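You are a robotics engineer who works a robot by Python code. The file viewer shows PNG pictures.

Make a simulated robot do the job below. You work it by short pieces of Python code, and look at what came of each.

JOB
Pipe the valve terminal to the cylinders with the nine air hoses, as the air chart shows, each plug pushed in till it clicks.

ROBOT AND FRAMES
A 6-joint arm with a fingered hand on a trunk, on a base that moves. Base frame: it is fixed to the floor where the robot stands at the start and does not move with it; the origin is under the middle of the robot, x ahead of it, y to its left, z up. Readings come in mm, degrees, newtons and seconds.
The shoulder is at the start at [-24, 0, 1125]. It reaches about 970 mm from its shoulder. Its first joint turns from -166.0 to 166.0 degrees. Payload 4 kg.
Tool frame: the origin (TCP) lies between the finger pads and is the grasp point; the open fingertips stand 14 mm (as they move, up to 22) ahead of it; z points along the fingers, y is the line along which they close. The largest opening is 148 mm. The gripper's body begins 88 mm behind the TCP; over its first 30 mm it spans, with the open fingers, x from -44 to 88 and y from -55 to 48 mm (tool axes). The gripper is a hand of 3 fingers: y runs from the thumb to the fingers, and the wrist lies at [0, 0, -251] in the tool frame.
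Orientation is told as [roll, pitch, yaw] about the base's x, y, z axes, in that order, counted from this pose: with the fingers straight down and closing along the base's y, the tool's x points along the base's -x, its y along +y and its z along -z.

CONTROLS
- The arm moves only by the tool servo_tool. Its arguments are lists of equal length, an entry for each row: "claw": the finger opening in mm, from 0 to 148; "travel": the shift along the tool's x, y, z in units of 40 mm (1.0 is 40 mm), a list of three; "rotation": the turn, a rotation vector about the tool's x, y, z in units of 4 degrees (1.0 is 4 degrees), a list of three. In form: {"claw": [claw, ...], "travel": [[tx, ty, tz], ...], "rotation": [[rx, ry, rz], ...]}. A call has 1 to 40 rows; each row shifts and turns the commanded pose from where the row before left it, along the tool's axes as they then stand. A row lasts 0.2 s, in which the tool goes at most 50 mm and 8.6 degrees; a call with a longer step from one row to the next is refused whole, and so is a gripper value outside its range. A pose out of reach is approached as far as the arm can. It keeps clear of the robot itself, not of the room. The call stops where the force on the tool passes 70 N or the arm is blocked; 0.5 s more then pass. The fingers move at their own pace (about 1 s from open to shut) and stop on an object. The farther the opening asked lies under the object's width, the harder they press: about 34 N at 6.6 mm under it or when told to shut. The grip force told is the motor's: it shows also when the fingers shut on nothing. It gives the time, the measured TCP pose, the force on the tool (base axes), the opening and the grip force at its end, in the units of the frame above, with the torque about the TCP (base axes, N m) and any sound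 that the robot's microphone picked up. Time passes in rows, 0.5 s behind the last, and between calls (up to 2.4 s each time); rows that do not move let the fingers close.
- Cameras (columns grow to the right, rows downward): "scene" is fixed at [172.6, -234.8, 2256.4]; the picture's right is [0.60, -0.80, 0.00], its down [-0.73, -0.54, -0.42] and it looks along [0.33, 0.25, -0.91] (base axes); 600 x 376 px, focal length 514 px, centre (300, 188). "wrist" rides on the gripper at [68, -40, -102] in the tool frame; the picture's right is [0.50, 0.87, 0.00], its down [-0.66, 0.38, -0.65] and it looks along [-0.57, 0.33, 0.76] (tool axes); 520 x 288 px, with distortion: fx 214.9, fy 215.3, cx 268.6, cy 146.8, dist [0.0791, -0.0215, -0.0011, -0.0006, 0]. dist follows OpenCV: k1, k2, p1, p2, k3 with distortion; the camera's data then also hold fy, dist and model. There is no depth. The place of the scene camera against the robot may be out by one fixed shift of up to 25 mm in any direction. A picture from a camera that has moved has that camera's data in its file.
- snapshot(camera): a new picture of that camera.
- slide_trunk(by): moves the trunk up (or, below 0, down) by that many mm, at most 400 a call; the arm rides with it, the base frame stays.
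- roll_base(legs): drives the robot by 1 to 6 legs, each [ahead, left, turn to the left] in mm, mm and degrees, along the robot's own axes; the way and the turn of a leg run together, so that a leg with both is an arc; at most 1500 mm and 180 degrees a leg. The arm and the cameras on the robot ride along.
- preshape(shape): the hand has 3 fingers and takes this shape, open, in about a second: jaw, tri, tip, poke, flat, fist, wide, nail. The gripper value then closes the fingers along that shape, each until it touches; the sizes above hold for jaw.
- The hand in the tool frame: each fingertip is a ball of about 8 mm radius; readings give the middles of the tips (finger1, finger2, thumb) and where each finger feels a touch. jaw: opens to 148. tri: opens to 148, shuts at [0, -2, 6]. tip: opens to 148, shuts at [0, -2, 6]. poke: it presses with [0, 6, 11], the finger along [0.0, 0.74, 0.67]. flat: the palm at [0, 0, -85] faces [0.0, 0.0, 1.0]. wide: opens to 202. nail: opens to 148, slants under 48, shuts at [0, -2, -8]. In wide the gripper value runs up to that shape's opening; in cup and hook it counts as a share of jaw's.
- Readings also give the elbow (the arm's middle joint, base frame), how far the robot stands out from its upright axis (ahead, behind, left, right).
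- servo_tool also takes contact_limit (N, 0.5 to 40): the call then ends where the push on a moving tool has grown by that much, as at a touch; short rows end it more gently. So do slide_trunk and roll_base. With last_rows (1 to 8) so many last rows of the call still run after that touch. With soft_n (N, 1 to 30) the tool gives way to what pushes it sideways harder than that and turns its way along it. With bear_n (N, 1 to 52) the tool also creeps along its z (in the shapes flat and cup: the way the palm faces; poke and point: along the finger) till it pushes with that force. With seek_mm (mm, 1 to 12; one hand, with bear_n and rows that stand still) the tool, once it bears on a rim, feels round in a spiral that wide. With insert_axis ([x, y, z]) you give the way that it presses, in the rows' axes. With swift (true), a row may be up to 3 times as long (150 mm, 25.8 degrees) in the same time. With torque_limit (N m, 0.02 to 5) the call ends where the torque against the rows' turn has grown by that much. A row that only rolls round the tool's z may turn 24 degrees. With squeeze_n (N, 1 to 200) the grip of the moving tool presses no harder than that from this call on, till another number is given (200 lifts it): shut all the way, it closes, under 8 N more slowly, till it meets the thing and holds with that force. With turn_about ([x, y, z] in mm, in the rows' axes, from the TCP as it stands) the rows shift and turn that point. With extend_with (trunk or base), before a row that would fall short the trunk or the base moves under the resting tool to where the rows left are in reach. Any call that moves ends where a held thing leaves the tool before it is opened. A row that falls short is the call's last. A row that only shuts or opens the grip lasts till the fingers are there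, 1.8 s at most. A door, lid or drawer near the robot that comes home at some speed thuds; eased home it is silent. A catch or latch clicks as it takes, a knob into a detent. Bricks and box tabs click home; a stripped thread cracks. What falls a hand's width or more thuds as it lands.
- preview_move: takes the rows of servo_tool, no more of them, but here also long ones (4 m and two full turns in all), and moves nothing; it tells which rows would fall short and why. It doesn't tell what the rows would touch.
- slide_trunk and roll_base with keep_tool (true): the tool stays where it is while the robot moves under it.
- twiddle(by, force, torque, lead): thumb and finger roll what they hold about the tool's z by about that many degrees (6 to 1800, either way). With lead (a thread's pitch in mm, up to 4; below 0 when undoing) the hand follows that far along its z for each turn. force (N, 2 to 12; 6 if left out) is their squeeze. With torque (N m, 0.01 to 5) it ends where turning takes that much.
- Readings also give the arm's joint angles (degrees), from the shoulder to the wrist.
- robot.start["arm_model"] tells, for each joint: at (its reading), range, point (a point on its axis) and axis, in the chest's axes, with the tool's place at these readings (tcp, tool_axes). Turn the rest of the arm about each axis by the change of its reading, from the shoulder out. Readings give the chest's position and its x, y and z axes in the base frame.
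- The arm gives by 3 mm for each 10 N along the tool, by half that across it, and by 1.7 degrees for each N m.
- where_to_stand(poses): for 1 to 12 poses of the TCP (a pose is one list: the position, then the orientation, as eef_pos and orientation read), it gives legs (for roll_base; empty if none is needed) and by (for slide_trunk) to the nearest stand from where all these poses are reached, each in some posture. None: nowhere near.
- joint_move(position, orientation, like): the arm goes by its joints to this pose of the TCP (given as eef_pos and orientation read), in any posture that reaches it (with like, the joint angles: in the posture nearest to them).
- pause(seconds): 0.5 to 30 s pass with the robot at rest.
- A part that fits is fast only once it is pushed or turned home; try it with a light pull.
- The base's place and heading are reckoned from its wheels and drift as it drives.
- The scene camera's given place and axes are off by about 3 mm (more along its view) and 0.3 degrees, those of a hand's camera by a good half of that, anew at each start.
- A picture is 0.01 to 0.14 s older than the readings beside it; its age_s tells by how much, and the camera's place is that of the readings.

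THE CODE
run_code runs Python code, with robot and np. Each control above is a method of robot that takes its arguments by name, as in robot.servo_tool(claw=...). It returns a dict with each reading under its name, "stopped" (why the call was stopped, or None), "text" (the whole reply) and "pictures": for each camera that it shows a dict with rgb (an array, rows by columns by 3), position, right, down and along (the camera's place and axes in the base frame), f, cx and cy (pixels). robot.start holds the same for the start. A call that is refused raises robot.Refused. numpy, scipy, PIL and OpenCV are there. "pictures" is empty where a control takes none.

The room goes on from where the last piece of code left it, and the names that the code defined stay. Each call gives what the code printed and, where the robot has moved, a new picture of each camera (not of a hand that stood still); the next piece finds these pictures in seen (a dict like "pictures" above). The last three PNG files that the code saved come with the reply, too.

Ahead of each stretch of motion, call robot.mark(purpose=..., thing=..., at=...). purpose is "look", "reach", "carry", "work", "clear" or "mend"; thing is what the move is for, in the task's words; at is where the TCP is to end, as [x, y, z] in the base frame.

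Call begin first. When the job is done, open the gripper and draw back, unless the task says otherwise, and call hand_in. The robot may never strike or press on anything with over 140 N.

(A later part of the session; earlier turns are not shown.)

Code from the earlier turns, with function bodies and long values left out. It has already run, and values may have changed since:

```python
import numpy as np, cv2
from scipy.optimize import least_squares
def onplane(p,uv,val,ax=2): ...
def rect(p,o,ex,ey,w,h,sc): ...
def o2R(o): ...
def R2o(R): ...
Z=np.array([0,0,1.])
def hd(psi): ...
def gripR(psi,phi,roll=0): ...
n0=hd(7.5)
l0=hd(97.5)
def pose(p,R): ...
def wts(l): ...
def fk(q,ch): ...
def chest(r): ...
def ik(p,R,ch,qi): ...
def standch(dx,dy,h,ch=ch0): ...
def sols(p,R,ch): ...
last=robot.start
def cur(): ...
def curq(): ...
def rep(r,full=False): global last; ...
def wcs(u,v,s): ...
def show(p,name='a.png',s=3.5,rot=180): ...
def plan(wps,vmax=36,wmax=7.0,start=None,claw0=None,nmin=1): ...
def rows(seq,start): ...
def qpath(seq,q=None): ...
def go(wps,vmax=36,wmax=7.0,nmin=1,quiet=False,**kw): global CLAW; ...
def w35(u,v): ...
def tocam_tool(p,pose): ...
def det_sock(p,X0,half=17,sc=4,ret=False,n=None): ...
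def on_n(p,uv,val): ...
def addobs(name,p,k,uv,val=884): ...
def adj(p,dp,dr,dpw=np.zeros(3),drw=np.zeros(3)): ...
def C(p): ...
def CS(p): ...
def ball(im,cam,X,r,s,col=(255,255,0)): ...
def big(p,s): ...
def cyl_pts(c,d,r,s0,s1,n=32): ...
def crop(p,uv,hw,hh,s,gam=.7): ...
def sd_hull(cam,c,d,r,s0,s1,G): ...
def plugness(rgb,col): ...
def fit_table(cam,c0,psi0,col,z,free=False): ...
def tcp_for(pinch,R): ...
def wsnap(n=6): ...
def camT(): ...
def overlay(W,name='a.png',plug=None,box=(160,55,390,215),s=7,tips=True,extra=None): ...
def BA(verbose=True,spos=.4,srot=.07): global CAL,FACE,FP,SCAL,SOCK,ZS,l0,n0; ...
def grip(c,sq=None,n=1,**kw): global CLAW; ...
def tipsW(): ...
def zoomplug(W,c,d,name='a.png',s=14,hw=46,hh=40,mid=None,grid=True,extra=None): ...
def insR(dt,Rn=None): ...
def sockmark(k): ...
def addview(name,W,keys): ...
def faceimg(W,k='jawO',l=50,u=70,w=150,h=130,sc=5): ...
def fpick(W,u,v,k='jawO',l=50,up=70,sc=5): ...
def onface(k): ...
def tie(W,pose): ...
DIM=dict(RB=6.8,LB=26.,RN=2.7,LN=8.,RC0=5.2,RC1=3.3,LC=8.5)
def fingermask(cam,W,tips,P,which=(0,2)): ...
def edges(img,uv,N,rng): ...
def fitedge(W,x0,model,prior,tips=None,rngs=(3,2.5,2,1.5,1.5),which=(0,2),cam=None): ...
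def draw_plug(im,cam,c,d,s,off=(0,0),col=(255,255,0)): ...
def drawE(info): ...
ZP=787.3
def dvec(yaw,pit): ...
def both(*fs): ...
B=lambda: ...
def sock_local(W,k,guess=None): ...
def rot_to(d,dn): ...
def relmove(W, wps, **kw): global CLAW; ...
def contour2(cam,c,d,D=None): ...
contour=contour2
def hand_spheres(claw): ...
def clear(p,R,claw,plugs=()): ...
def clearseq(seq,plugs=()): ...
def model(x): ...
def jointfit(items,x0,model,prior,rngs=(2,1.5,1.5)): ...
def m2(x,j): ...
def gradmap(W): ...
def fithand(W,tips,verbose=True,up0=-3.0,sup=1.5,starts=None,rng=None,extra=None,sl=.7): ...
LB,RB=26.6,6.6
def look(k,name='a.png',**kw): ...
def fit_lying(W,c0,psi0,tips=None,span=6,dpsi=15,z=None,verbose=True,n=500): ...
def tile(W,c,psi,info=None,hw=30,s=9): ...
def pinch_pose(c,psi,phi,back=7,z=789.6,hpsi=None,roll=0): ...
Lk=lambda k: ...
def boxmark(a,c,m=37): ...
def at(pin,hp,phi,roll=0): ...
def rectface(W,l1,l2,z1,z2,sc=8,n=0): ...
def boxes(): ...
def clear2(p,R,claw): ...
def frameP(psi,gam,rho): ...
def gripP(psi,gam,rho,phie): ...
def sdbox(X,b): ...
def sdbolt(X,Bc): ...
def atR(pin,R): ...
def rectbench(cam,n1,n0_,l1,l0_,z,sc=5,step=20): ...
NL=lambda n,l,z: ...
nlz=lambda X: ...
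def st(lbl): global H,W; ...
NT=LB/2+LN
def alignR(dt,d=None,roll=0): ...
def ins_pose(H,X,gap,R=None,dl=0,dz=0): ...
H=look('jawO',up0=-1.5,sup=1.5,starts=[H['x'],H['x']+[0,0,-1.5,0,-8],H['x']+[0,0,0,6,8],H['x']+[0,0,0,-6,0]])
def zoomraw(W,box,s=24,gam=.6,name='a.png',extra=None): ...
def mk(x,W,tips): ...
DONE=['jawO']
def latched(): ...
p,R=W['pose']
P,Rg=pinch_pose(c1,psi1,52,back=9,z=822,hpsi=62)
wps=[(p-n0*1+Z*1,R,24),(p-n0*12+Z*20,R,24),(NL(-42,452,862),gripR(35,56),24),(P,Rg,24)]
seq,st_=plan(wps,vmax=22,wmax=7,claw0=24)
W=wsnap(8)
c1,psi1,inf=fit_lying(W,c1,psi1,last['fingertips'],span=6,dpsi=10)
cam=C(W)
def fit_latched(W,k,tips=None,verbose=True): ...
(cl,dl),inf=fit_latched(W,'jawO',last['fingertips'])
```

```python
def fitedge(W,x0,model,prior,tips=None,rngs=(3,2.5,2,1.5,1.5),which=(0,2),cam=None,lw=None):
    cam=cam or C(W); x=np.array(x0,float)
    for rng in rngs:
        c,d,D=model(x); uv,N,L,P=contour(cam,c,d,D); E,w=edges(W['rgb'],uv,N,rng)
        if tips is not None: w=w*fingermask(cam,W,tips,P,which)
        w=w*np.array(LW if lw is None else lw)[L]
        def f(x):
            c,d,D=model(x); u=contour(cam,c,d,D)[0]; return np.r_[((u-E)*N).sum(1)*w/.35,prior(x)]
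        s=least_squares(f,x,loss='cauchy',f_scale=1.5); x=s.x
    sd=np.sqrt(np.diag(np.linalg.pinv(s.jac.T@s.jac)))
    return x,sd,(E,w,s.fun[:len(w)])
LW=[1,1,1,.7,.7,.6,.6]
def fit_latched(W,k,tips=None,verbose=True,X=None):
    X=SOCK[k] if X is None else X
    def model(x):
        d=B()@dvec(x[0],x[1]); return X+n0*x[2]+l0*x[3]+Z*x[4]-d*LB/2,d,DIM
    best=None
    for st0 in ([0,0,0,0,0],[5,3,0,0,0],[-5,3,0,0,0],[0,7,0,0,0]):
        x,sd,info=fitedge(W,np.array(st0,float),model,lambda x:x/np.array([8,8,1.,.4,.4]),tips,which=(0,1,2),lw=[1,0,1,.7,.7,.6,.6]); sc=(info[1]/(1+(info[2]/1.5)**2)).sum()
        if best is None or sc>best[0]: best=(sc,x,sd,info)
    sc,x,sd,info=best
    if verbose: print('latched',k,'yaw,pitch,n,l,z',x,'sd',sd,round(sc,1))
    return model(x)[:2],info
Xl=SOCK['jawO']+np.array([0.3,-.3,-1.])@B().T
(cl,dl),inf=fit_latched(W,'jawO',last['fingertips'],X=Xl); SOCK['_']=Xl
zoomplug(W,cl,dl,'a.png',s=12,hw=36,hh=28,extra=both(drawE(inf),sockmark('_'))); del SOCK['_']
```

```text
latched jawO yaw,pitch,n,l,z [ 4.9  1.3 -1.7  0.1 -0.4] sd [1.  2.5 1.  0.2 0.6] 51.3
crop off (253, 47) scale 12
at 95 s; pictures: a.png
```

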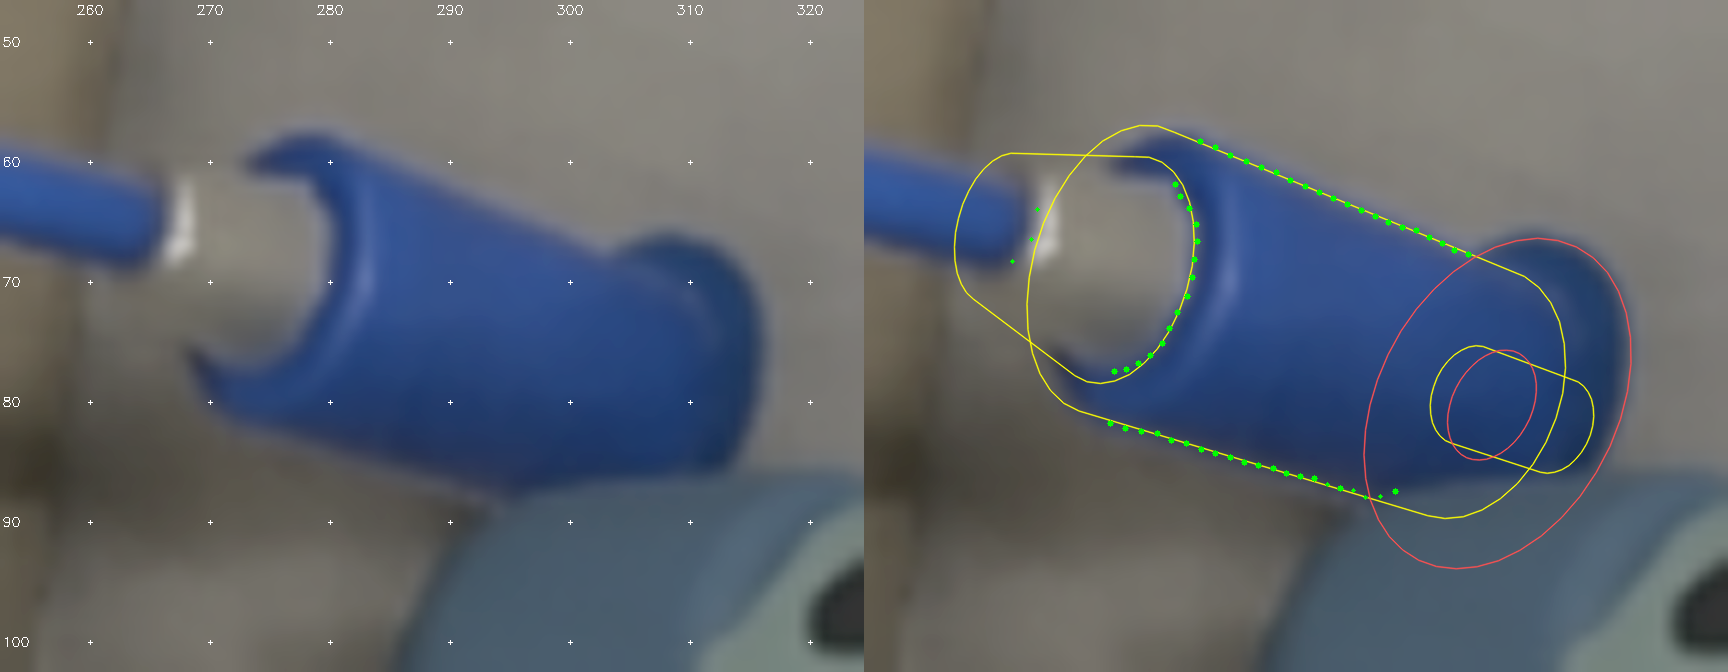

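```python
c1=NL(-27.6,446.6,ZP); psi1=90.5
P,Rg=pinch_pose(c1,psi1,52,back=5,z=791,hpsi=64)
P2,Rg2=pinch_pose(c1-n0*17,psi1,52,back=6,z=791,hpsi=75)
print(clear(P,Rg,28,latched()+[(c1,hd(psi1))]),clear(P2,Rg2,28,latched()))
robot.mark(purpose='reach',thing='black hose plug',at=[float(x) for x in P2])
relmove(W,[(P+Z*16,Rg,28),(P+Z*1.5,Rg,28),(P-n0*4,Rg,28),(P2,Rg2,27)],vmax=8,wmax=4)
W=wsnap(8); W35=W
c1,psi1,inf=fit_lying(W,c1-n0*10,80,last['fingertips'],span=8,dpsi=18,n=900)
overlay(W,'a.png',plug=(c1,hd(psi1)),box=(160,50,380,220),s=7,tips=False,extra=drawE(inf)); print(nlz(c1),nlz(tipsW()))
```

```text
{'table': (np.float64(0.2), 'th0'), 'box': (np.float64(4.0), 'f21'), 'p0': (np.float64(4.2), 'f11'), 'p1': (np.float64(1.5), 'f20')} {'table': (np.float64(0.2), 'th0'), 'box': (np.float64(10.6), 'f23'), 'p0': (np.float64(6.8), 'f11')}
t 97.6 p [778.4, 548.0, 802.6] o [32.7, 43.1, -61.6] F [0.6, 0.6, 0.1] w 26.0 ff 0.1 tips [[18.2, 10.3, 5.3], [-17.9, 10.6, 6.0], [-0.5, -20.9, 5.7]] q [-28.  62.   0.  80. -79. -33. 100.] stop None ["joints allow a turn about the tool's z of: [70.0, -270.0]"]
lying [779.8 553.4  96.3] sd [0.1 0.1 0.4] score 50.0 from face 41.1
[-41.1 447.3 787.3] [[-36.9 458.  815.8]
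 [-27.  433.8 790.9]
 [-60.5 446.9 790.5]]
at 98 s; pictures: scene, wrist, a.png
```

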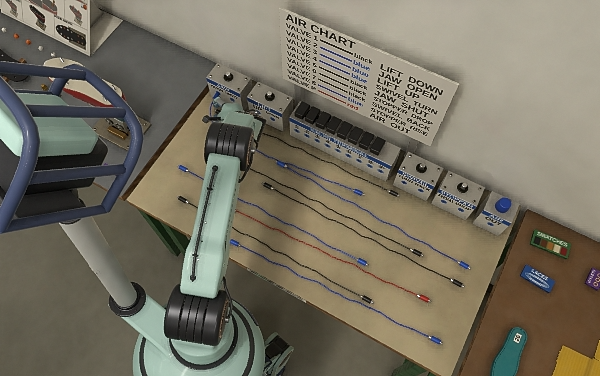

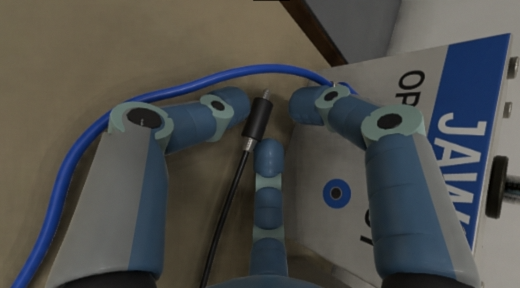

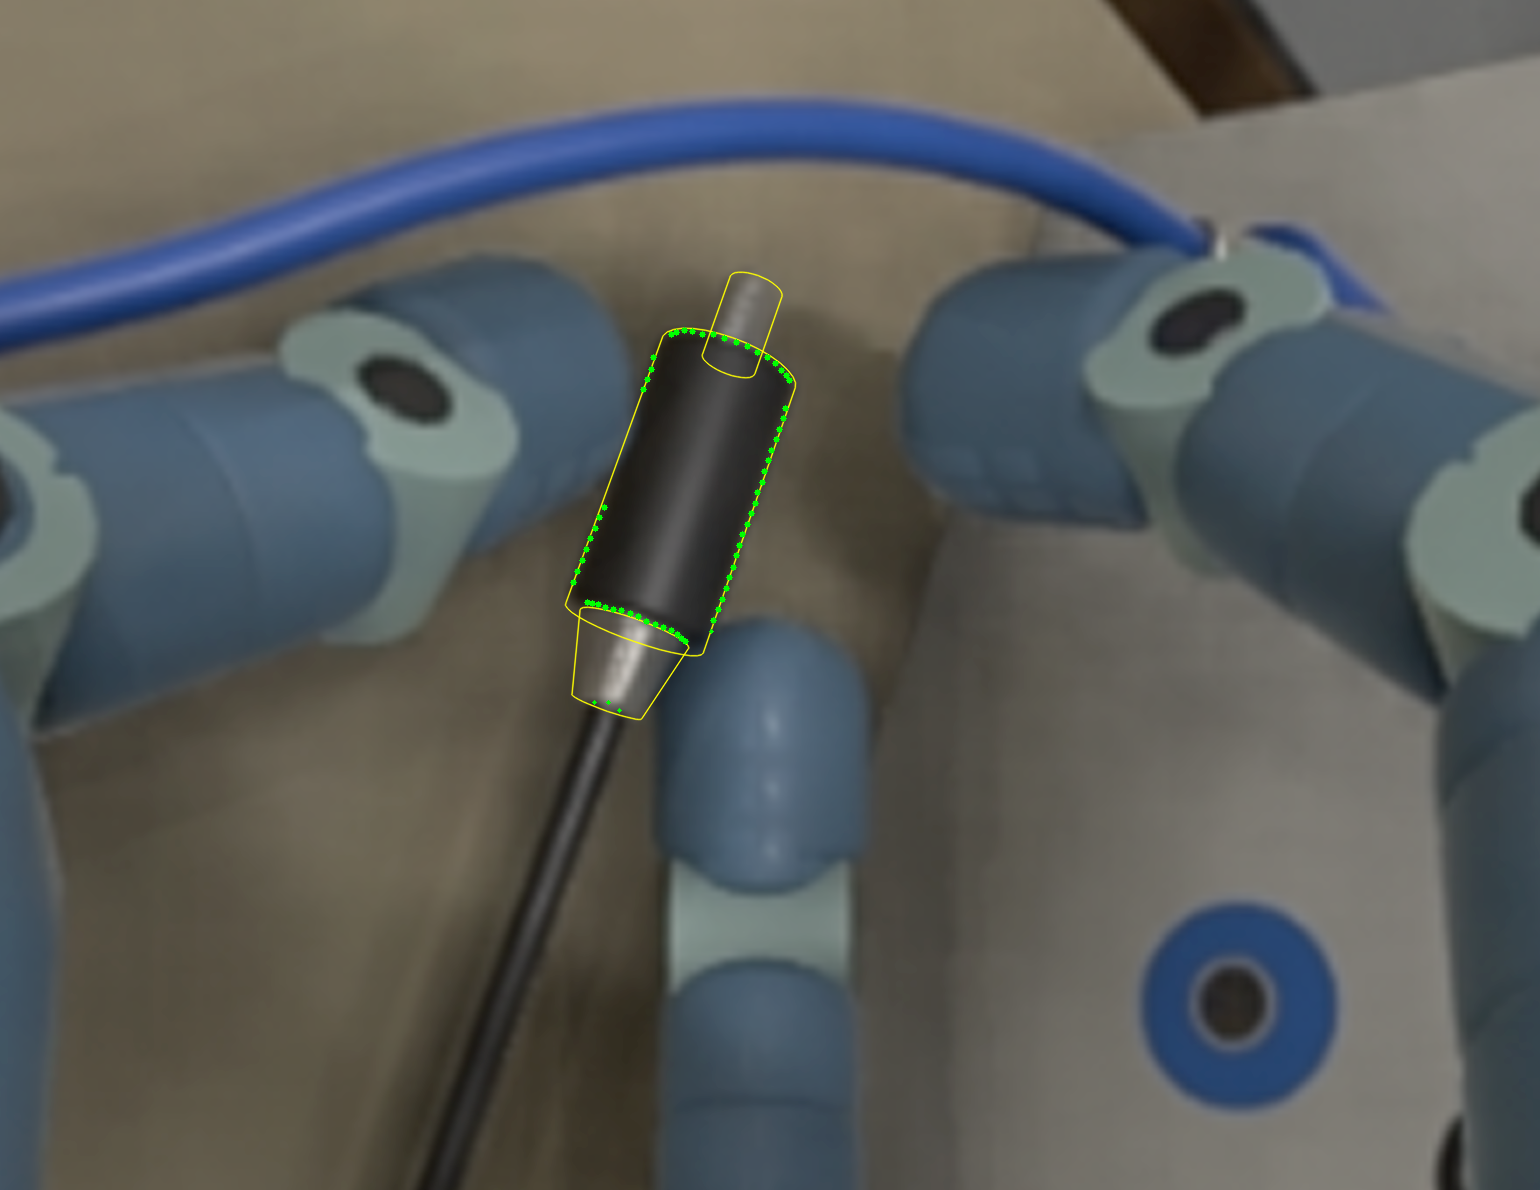

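```python
cT=c1-n0*13
P,Rg=pinch_pose(cT,psi1,53,back=7.5,z=790,hpsi=93)
print(clear(P,Rg,20,latched()))
relmove(W,[(P,Rg,20),(P-Z*3,Rg,20)],vmax=5,wmax=5)
grip(14,4)
W=wsnap(8); W36=W; H=fithand(W,last['fingertips'],up0=-2.2,sup=1.2); print(nlz(H['c']),H['d']@B(),nlz(tipsW()))
zoomplug(W,H['c'],H['d'],'a.png',s=10,hw=36,hh=44,extra=drawE(H['info']))
```

```text
{'table': (np.float64(0.7), 'th0'), 'box': (np.float64(3.0), 'f23'), 'p0': (np.float64(17.7), 'f11')}
t 99.3 p [766.4, 544.3, 798.6] o [33.5, 44.0, -43.4] F [0.5, 0.5, 3.2] w 20.6 ff 0.1 tips [[15.3, 8.7, 6.2], [-14.5, 8.3, 6.3], [-0.3, -17.0, 5.0]] q [ -25.   67.    0.   67. -104.  -47.  112.] stop None ['touch: [-, [-23.5, 8.5, 10.6], [-4.7, -17.9, 15.0]]', "joints allow a turn about the tool's z of: [60.0, -280.0]"]
t 100.0 p [768.0, 544.9, 798.7] o [33.5, 43.9, -43.4] F [0.3, -0.4, 0.3] w 16.0 ff 3.1 tips [[10.0, 6.3, 4.1], [-12.7, 9.1, 5.9], [-0.8, -13.4, 5.0]] q [ -25.   67.    0.   67. -104.  -47.  112.] stop None ['mean force: [-0.18, -0.11, 1.93]', 'touch: [-, [-11.3, 2.9, 6.7], [-3.7, -11.4, 8.5]]', "joints allow a turn about the tool's z of: [60.0, -280.0]"]
hand fit [ahead,left,up,yaw,pitch] [ 8.6  0.3 -2.8  6.9  1.8] sd [0.5 0.6 0.7 0.8 0.8] score 31.4
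[-54.1 449.3 786.6] [-0.  1. -0.] [[-52.6 450.7 805.7]
 [-39.7 440.1 790. ]
 [-65.1 440.9 789.8]]
crop off (227, 74) scale 10
at 100 s; pictures: scene, wrist, a.png
```

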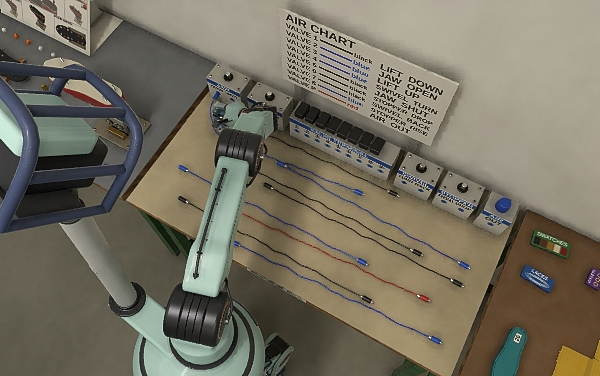

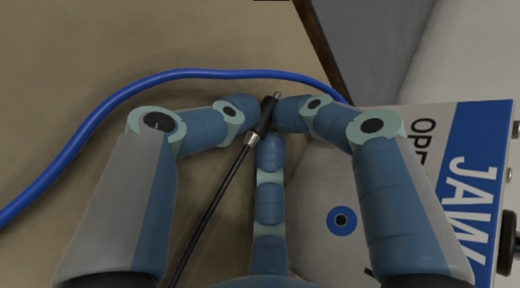

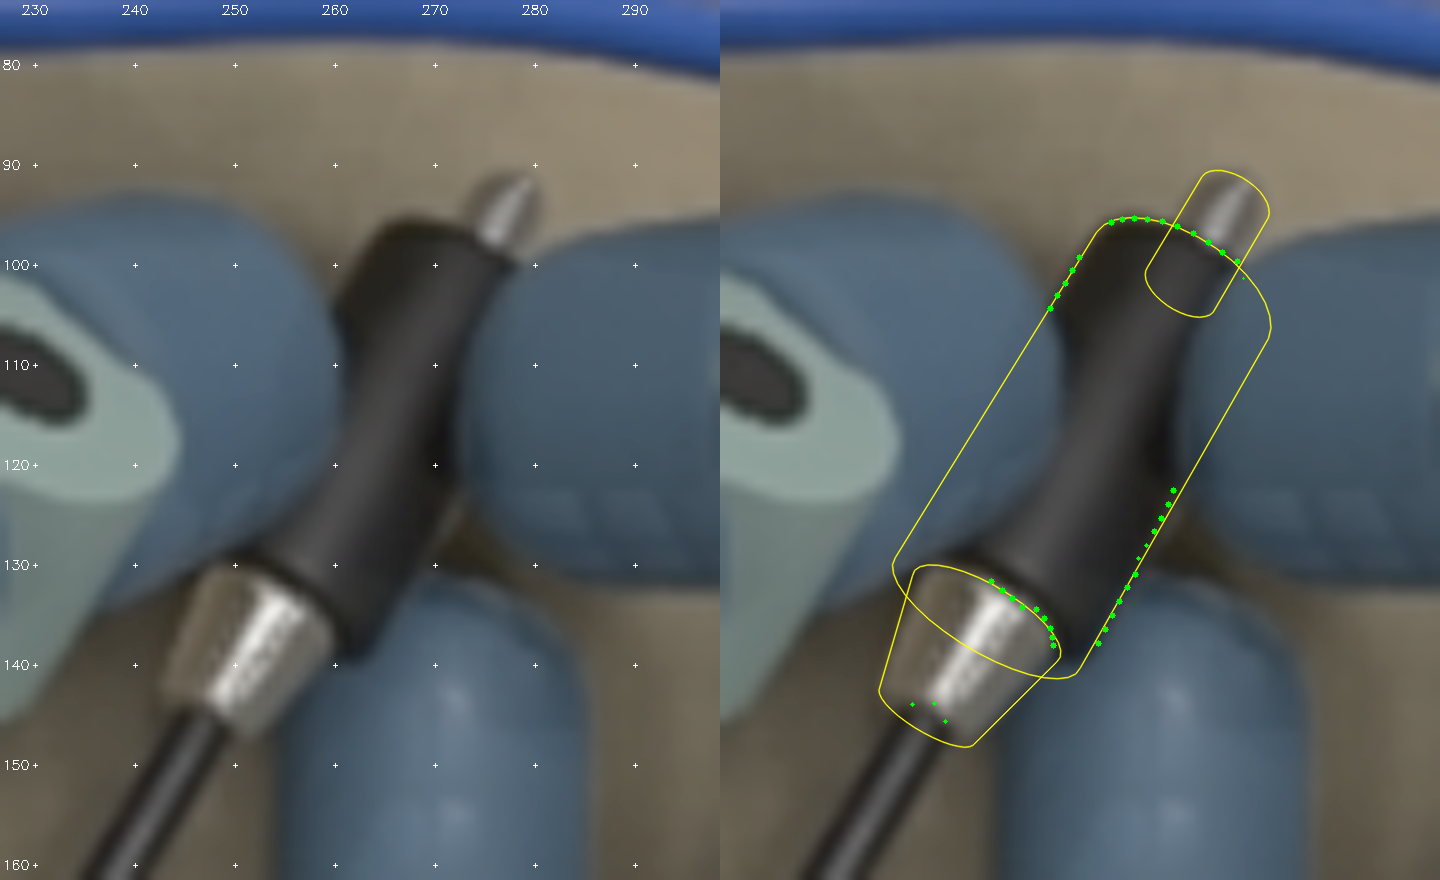

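```python
p,R=W['pose']; PIN=np.array([-6.3,-3.0,5.4]); pin=p+R@PIN; print(nlz(pin))
wps=[atR(pin+Z*10-l0*3,gripR(91,53)),atR(NL(-56,432,830),gripR(72,54)),atR(NL(-48,445,858),gripR(40,58)),atR(NL(-35,471,853),gripR(10,63))]
seq,st_=plan(wps,vmax=18,wmax=6.5); print(clearseq(seq,latched()),len(seq)); print(qpath(seq)[0].round()[[0,5,8,-1]])
print([np.round(nlz(P+Rr@(H['ct']+H['dt']*NT))).tolist() for P,Rr,c in seq])
robot.mark(purpose='carry',thing='black hose plug for JAW SHUT; seat it in the fingers on the latched plug',at=[float(x) for x in wps[-1][0]])
go(wps,vmax=18,wmax=6.5)
W=wsnap(8); W37=W; H=fithand(W,last['fingertips'],up0=-3,sup=1.2); print(nlz(H['c']),H['d']@B(),nlz(tipsW()))
(cl,dl),inf=fit_latched(W,'jawO',last['fingertips'])
zoomplug(W,H['c'],H['d'],'a.png',s=9,hw=50,hh=50,extra=both(drawE(H['info']),sockmark('jawO'),lambda im,cam,s,off:draw_plug(im,cam,cl,dl,s,off)))
```

```text
[-54.4 440.7 789.4]
{'table': (9.1, 'f20', 0), 'box': (7.0, 'f23', 0), 'p0': (11.4, 'th0', 14)} 15
[[ -25.   65.   70. -102.  -45.  111.]
 [ -32.   52.   95.  -41.  -31.   77.]
 [ -40.   51.   98.    2.  -33.   53.]
 [ -52.   61.   82.   61.  -47.   24.]]
[[-54.0, 468.0, 796.0], [-52.0, 465.0, 809.0], [-49.0, 462.0, 819.0], [-46.0, 460.0, 827.0], [-42.0, 460.0, 835.0], [-38.0, 460.0, 843.0], [-34.0, 461.0, 850.0], [-29.0, 462.0, 855.0], [-25.0, 463.0, 858.0], [-21.0, 465.0, 858.0], [-17.0, 466.0, 858.0], [-13.0, 469.0, 858.0], [-9.0, 472.0, 857.0], [-6.0, 474.0, 856.0], [-5.0, 475.0, 855.0]]
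t 103.5 p [778.2, 578.9, 859.8] o [44.7, 50.4, -117.9] F [1.0, 0.2, 0.0] w 15.0 ff 3.4 tips [[11.4, 6.9, 4.8], [-13.0, 8.5, 5.0], [-0.4, -15.1, 5.8]] q [-53.  61.   0.  82.  61. -47.  25.] stop None ['touch: [-, [-11.1, 3.1, 6.7], [-3.4, -9.3, 6.9]]', "joints allow a turn about the tool's z of: [140.0, -190.0]"]
  err [-2.9  1.  -1.8] [-0.2 -0.1  0.1] rows 15
hand fit [ahead,left,up,yaw,pitch] [ 9.3 -0.1 -3.2  4.6  7.6] sd [0.3 0.5 0.7 0.8 0.9] score 37.5
[-28.1 472.7 850.1] [1.  0.1 0.3] [[-29.1 473.  869.5]
 [-37.5 459.  851.3]
 [-38.4 485.7 850.1]]
latched jawO yaw,pitch,n,l,z [-0.5 -3.4  0.   1.9  0. ] sd [4.9 7.3 1.  0.4 0.4] 9.3
crop off (214, 67) scale 9
at 104 s; pictures: scene, wrist, a.png
```

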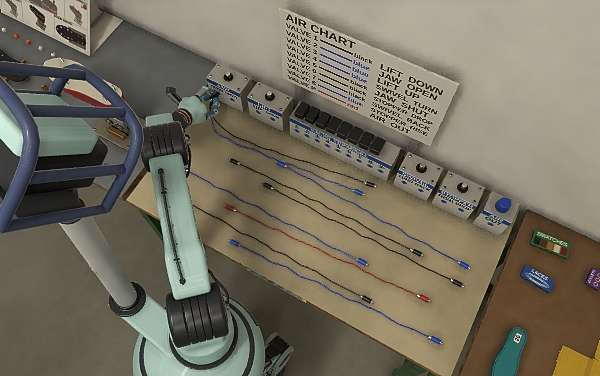

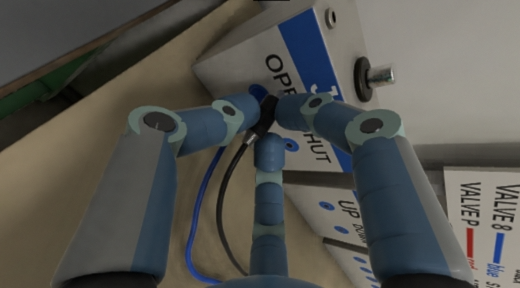

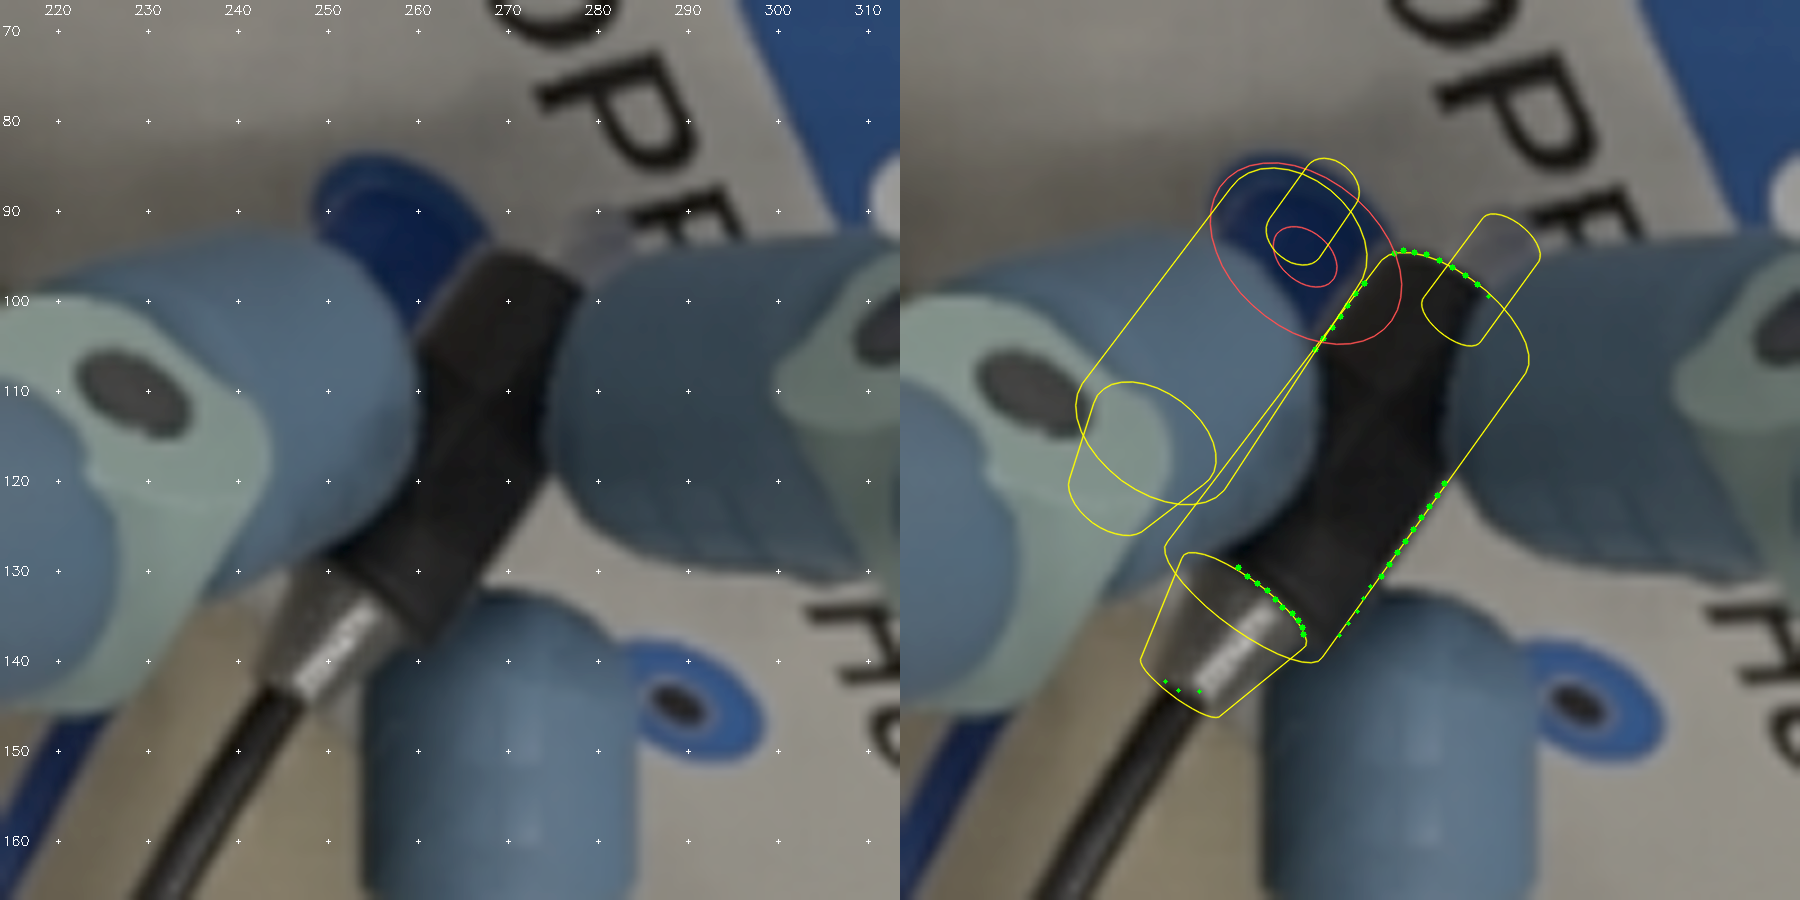

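```python
p,R=W['pose']; pin=p+R@PIN; print(nlz(pin))
wps=[atR(NL(-32.6,472.8,847.5),gripR(8,62)),atR(NL(-32.3,472.8,841),gripR(8,63)),atR(NL(-32.3,472.8,835.3),gripR(8,70))]
robot.mark(purpose='work',thing='black hose plug: seat it between the three fingertips',at=[float(x) for x in wps[-1][0]])
relmove(W,wps,vmax=3.5,wmax=3.5,contact_limit=10,squeeze_n=2.5)
W=wsnap(8); W38=W; H=fithand(W,last['fingertips'],up0=3,sup=2.5); print(nlz(H['c']),H['d']@B(),nlz(tipsW()))
zoomplug(W,H['c'],H['d'],'a.png',s=9,hw=50,hh=50,extra=both(drawE(H['info']),sockmark('jawO')))
```

```text
[-37.6 471.6 851.2]
t 105.6 p [782.4, 580.6, 847.3] o [54.1, 54.7, -112.6] F [-3.1, 0.6, 4.5] w 14.8 ff 2.7 tips [[11.0, 5.9, 5.3], [-11.4, 8.8, 4.3], [0.1, -13.7, 4.1]] q [-53.  67.   0.  78.  58. -56.  30.] stop None ['touch: [[10.6, 4.0, 13.4], [-10.1, 3.2, 5.0], [-3.3, -8.4, 5.6]]', "joints allow a turn about the tool's z of: [140.0, -200.0]"]
hand fit [ahead,left,up,yaw,pitch] [ 7.8  1.2 -0.1  6.9  7.1] sd [0.9 1.1 1.5 1.9 1.9] score 27.4
[-26.  475.  842.3] [0.9 0.1 0.4] [[-25.8 474.4 857.2]
 [-32.7 460.7 840.7]
 [-33.5 485.9 839.6]]
crop off (216, 68) scale 9
at 106 s; pictures: scene, wrist, a.png
```

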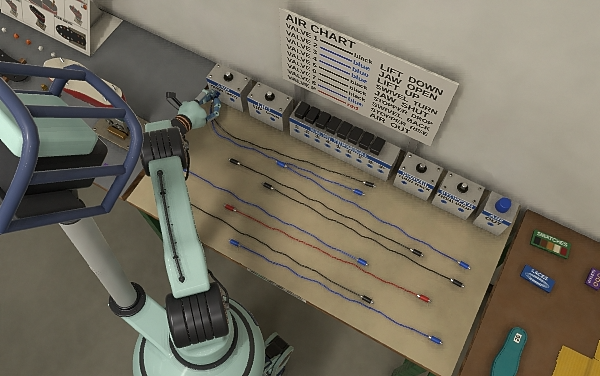

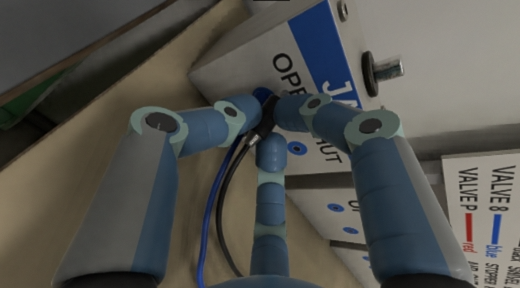

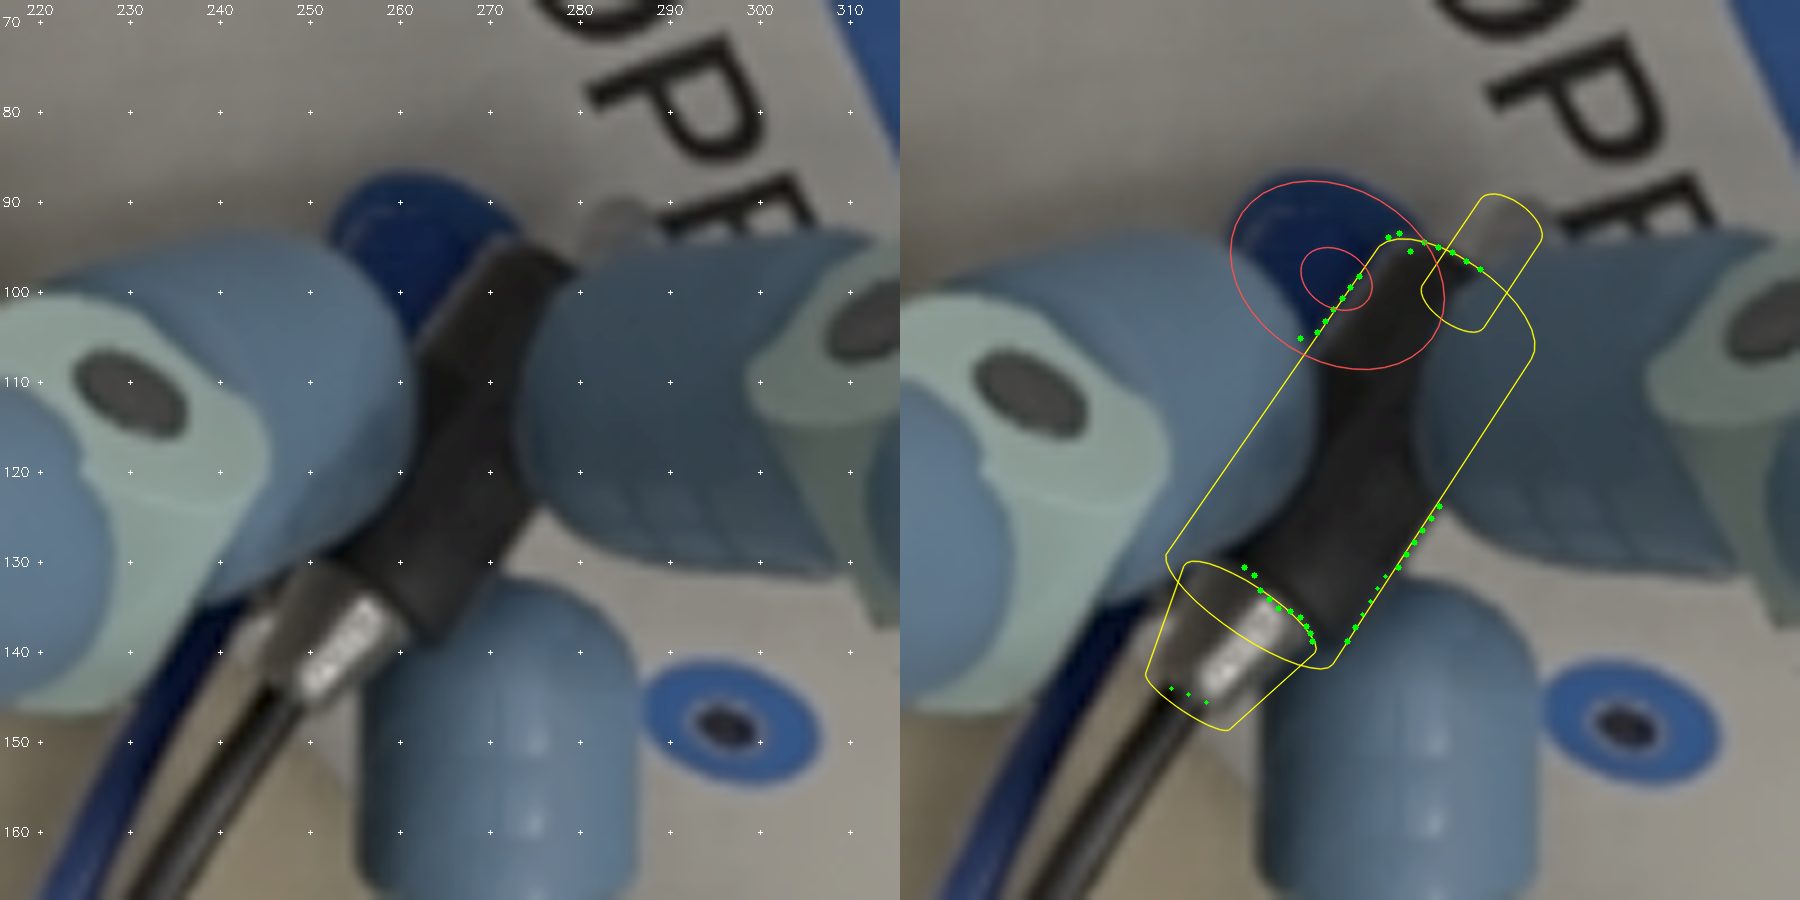

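```python
H=fithand(W,last['fingertips'],up0=-2,sup=1.5,starts=[np.array([9,0,-2.5,4,8.]),np.array([9,0,-1,4,12.]),np.array([8,0,-3,6,14.])]); print(nlz(H['c']),H['d']@B(),H['ct'],H['dt'])
print(nlz(W['pose'][0]+W['pose'][1]@PIN), nlz(H['c']-H['d']*H['x'][0]))
zoomraw(W,(205,75,305,185),s=9,gam=.5,extra=both(lambda im,cam,s,off:draw_plug(im,cam,H['c'],H['d'],s,off),lambda im,cam,s,off:draw_plug(im,cam,*latched()[0],s,off)))
```

```text
hand fit [ahead,left,up,yaw,pitch] [ 8.6  0.1 -1.6  8.6  9. ] sd [0.4 0.5 0.7 1.1 1.2] score 29.0
[-24.8 474.3 841.6] [0.9 0.2 0.4] [-0.8 -1.3 11.4] [0.7 0.2 0.7]
[-32.4 473.  838.3] [-32.6 473.  838.1]
at 106 s; pictures: a.png
```

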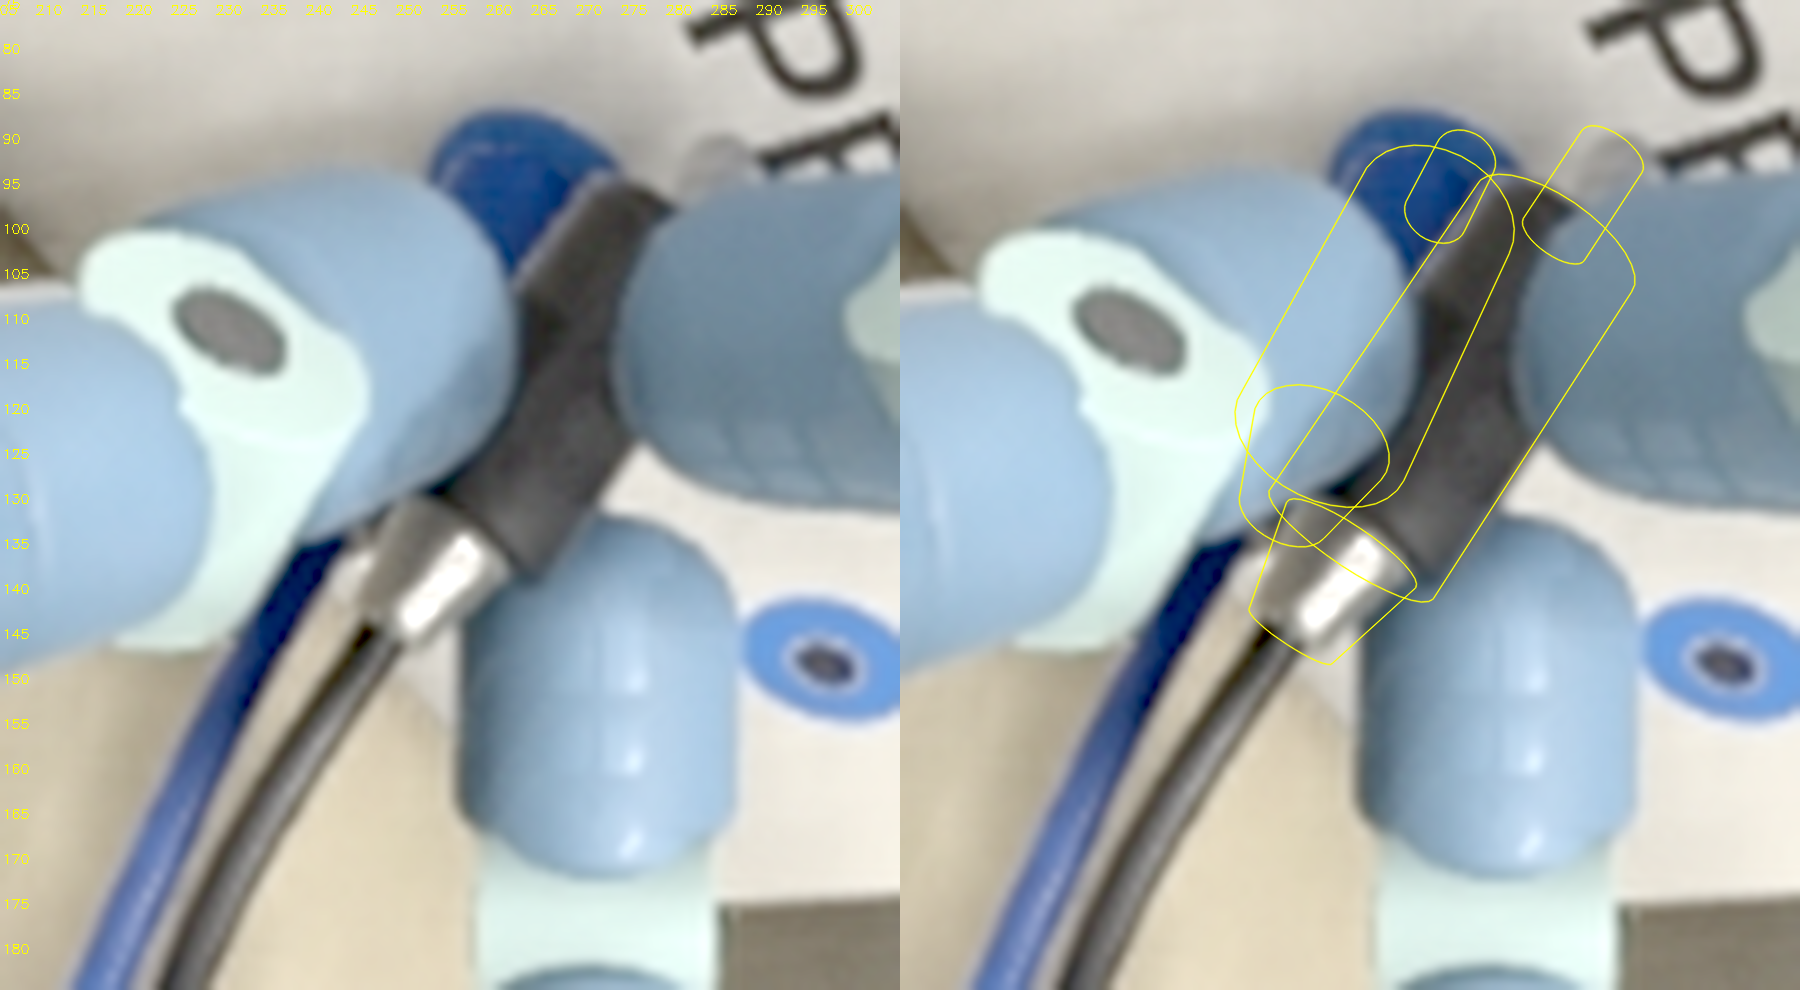

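```python
p,R=W['pose']
relmove(W,[(p-Z*2+n0*.5,R)],vmax=1.2,wmax=3.5,squeeze_n=1)
W=wsnap(8); W39=W; H=fithand(W,last['fingertips'],up0=1.5,sup=2.5,starts=[H['x']+[0,0,a,0,b] for a,b in [(0,0),(3,0),(3,-8),(6,-8),(6,-16)]]); print(nlz(H['c']),H['d']@B(),nlz(tipsW()))
zoomraw(W,(205,75,305,185),s=9,gam=.5,extra=both(lambda im,cam,s,off:draw_plug(im,cam,H['c'],H['d'],s,off),lambda im,cam,s,off:draw_plug(im,cam,*latched()[0],s,off)))
```

```text
t 106.9 p [784.2, 580.0, 844.0] o [54.2, 54.6, -112.3] F [0.4, -0.6, 1.8] w 12.7 ff 1.2 tips [[11.7, 6.5, 5.5], [-12.5, 9.1, 5.9], [0.1, -14.2, 5.7]] q [-53.  67.   0.  78.  58. -56.  29.] stop None ['touch: [[7.1, 4.1, 9.9], [-8.5, 3.6, 4.2], [-1.3, -6.7, 5.8]]', "joints allow a turn about the tool's z of: [140.0, -200.0]"]
hand fit [ahead,left,up,yaw,pitch] [ 7.5  1.   4.8  8.  -4.2] sd [1.  0.9 1.  1.  0.9] score 34.2
[-23.9 474.5 841.4] [1.  0.2 0.2] [[-23.6 473.4 854.7]
 [-29.7 459.  836.1]
 [-30.4 485.5 835.5]]
at 107 s; pictures: scene, wrist, a.png
```

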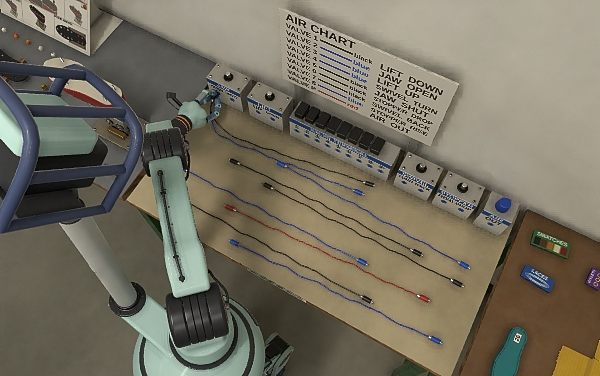

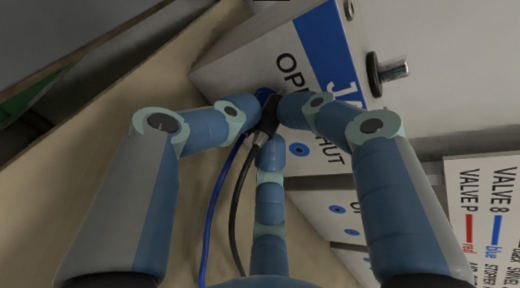

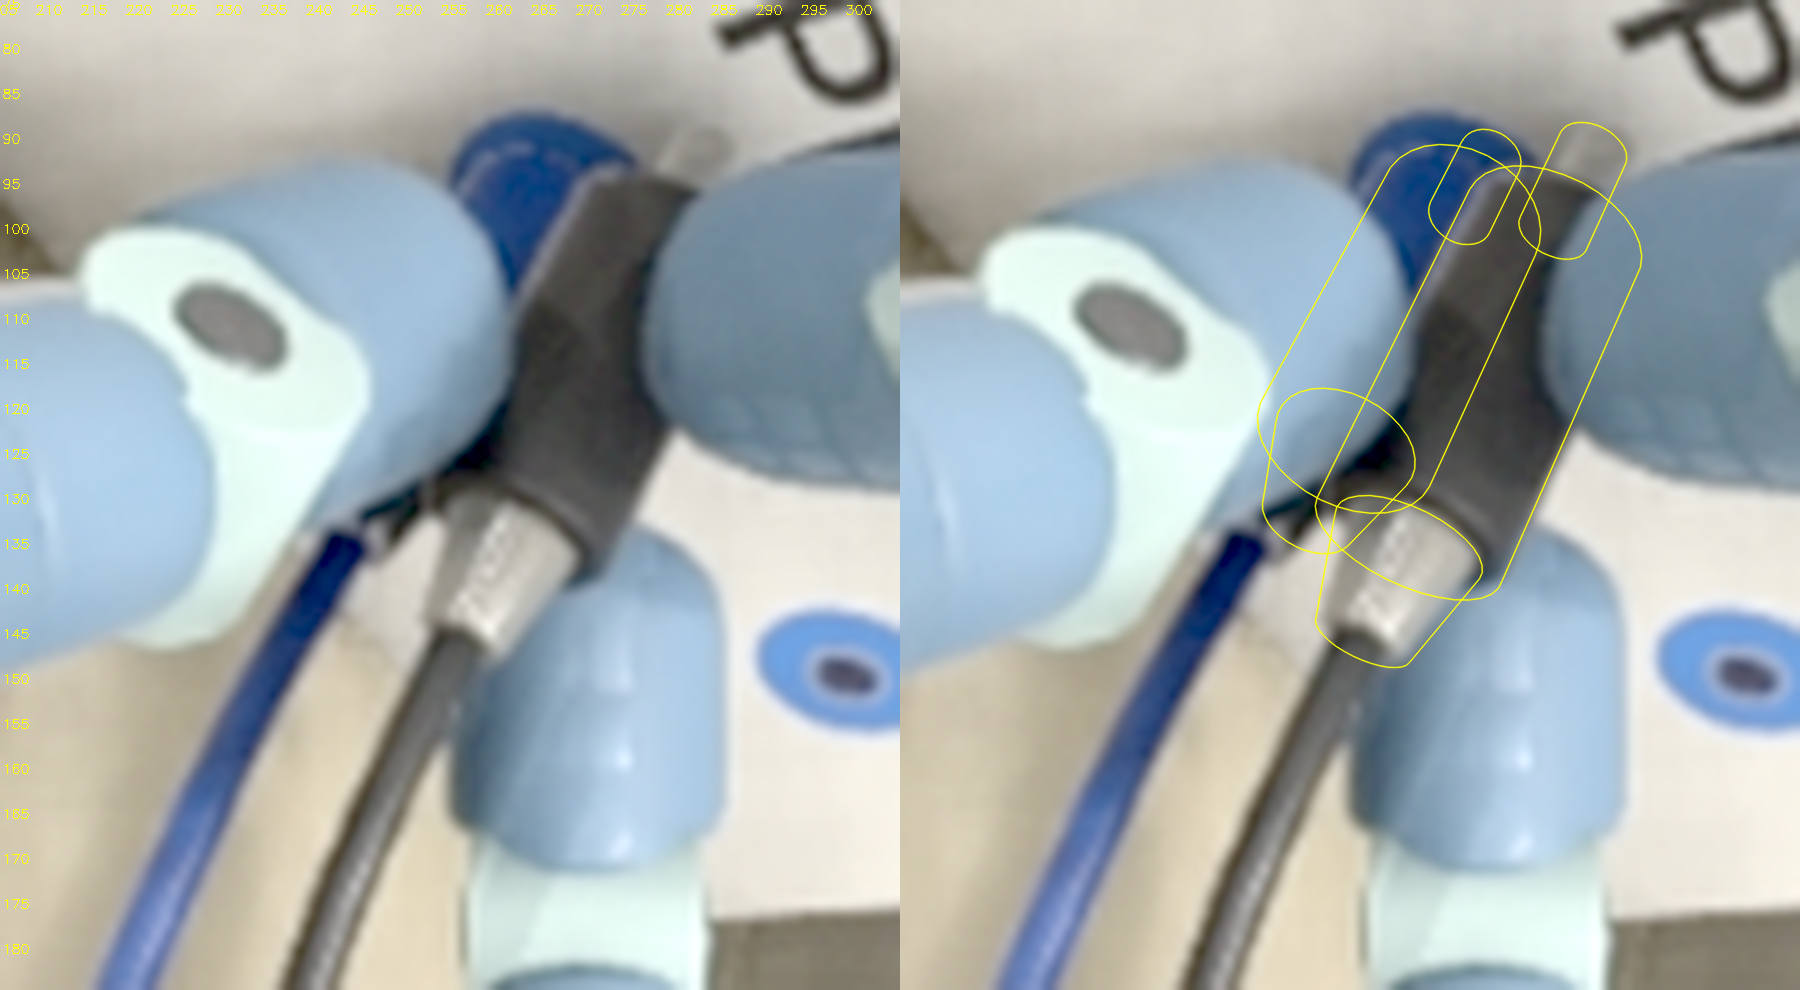

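```python
grip(0,16)
W=wsnap(6); H=fithand(W,last['fingertips'],up0=4.8,sup=2,starts=[H['x']+[0,0,a,0,b] for a,b in [(0,0),(0,-8),(2,-8),(0,-16)]]); print(nlz(H['c']),H['d']@B(),nlz(tipsW()))
zoomraw(W,(215,75,305,165),s=9,gam=.5,extra=both(lambda im,cam,s,off:draw_plug(im,cam,H['c'],H['d'],s,off)))
```

```text
t 107.8 p [783.9, 580.3, 843.8] o [54.5, 54.7, -112.3] F [0.0, 1.0, 0.9] w 14.3 ff 11.2 tips [[9.8, 6.2, 4.3], [-12.6, 7.9, 4.3], [0.3, -13.2, 5.5]] q [-53.  67.   0.  78.  58. -56.  29.] stop None ['mean force: [0.25, 0.01, 1.55]', 'touch: [[6.6, 4.8, 9.0], [-8.3, 3.7, 4.4], [-0.8, -6.7, 4.8]]', "joints allow a turn about the tool's z of: [140.0, -200.0]"]
hand fit [ahead,left,up,yaw,pitch] [ 8.2  0.3  4.2  7.9 -9.7] sd [0.8 0.6 0.6 0.7 0.6] score 31.6
[-23.7 474.1 840.5] [1.  0.1 0.1] [[-25.6 473.  853.3]
 [-31.7 460.3 835.8]
 [-30.6 485.1 836. ]]
at 108 s; pictures: scene, wrist, a.png
```

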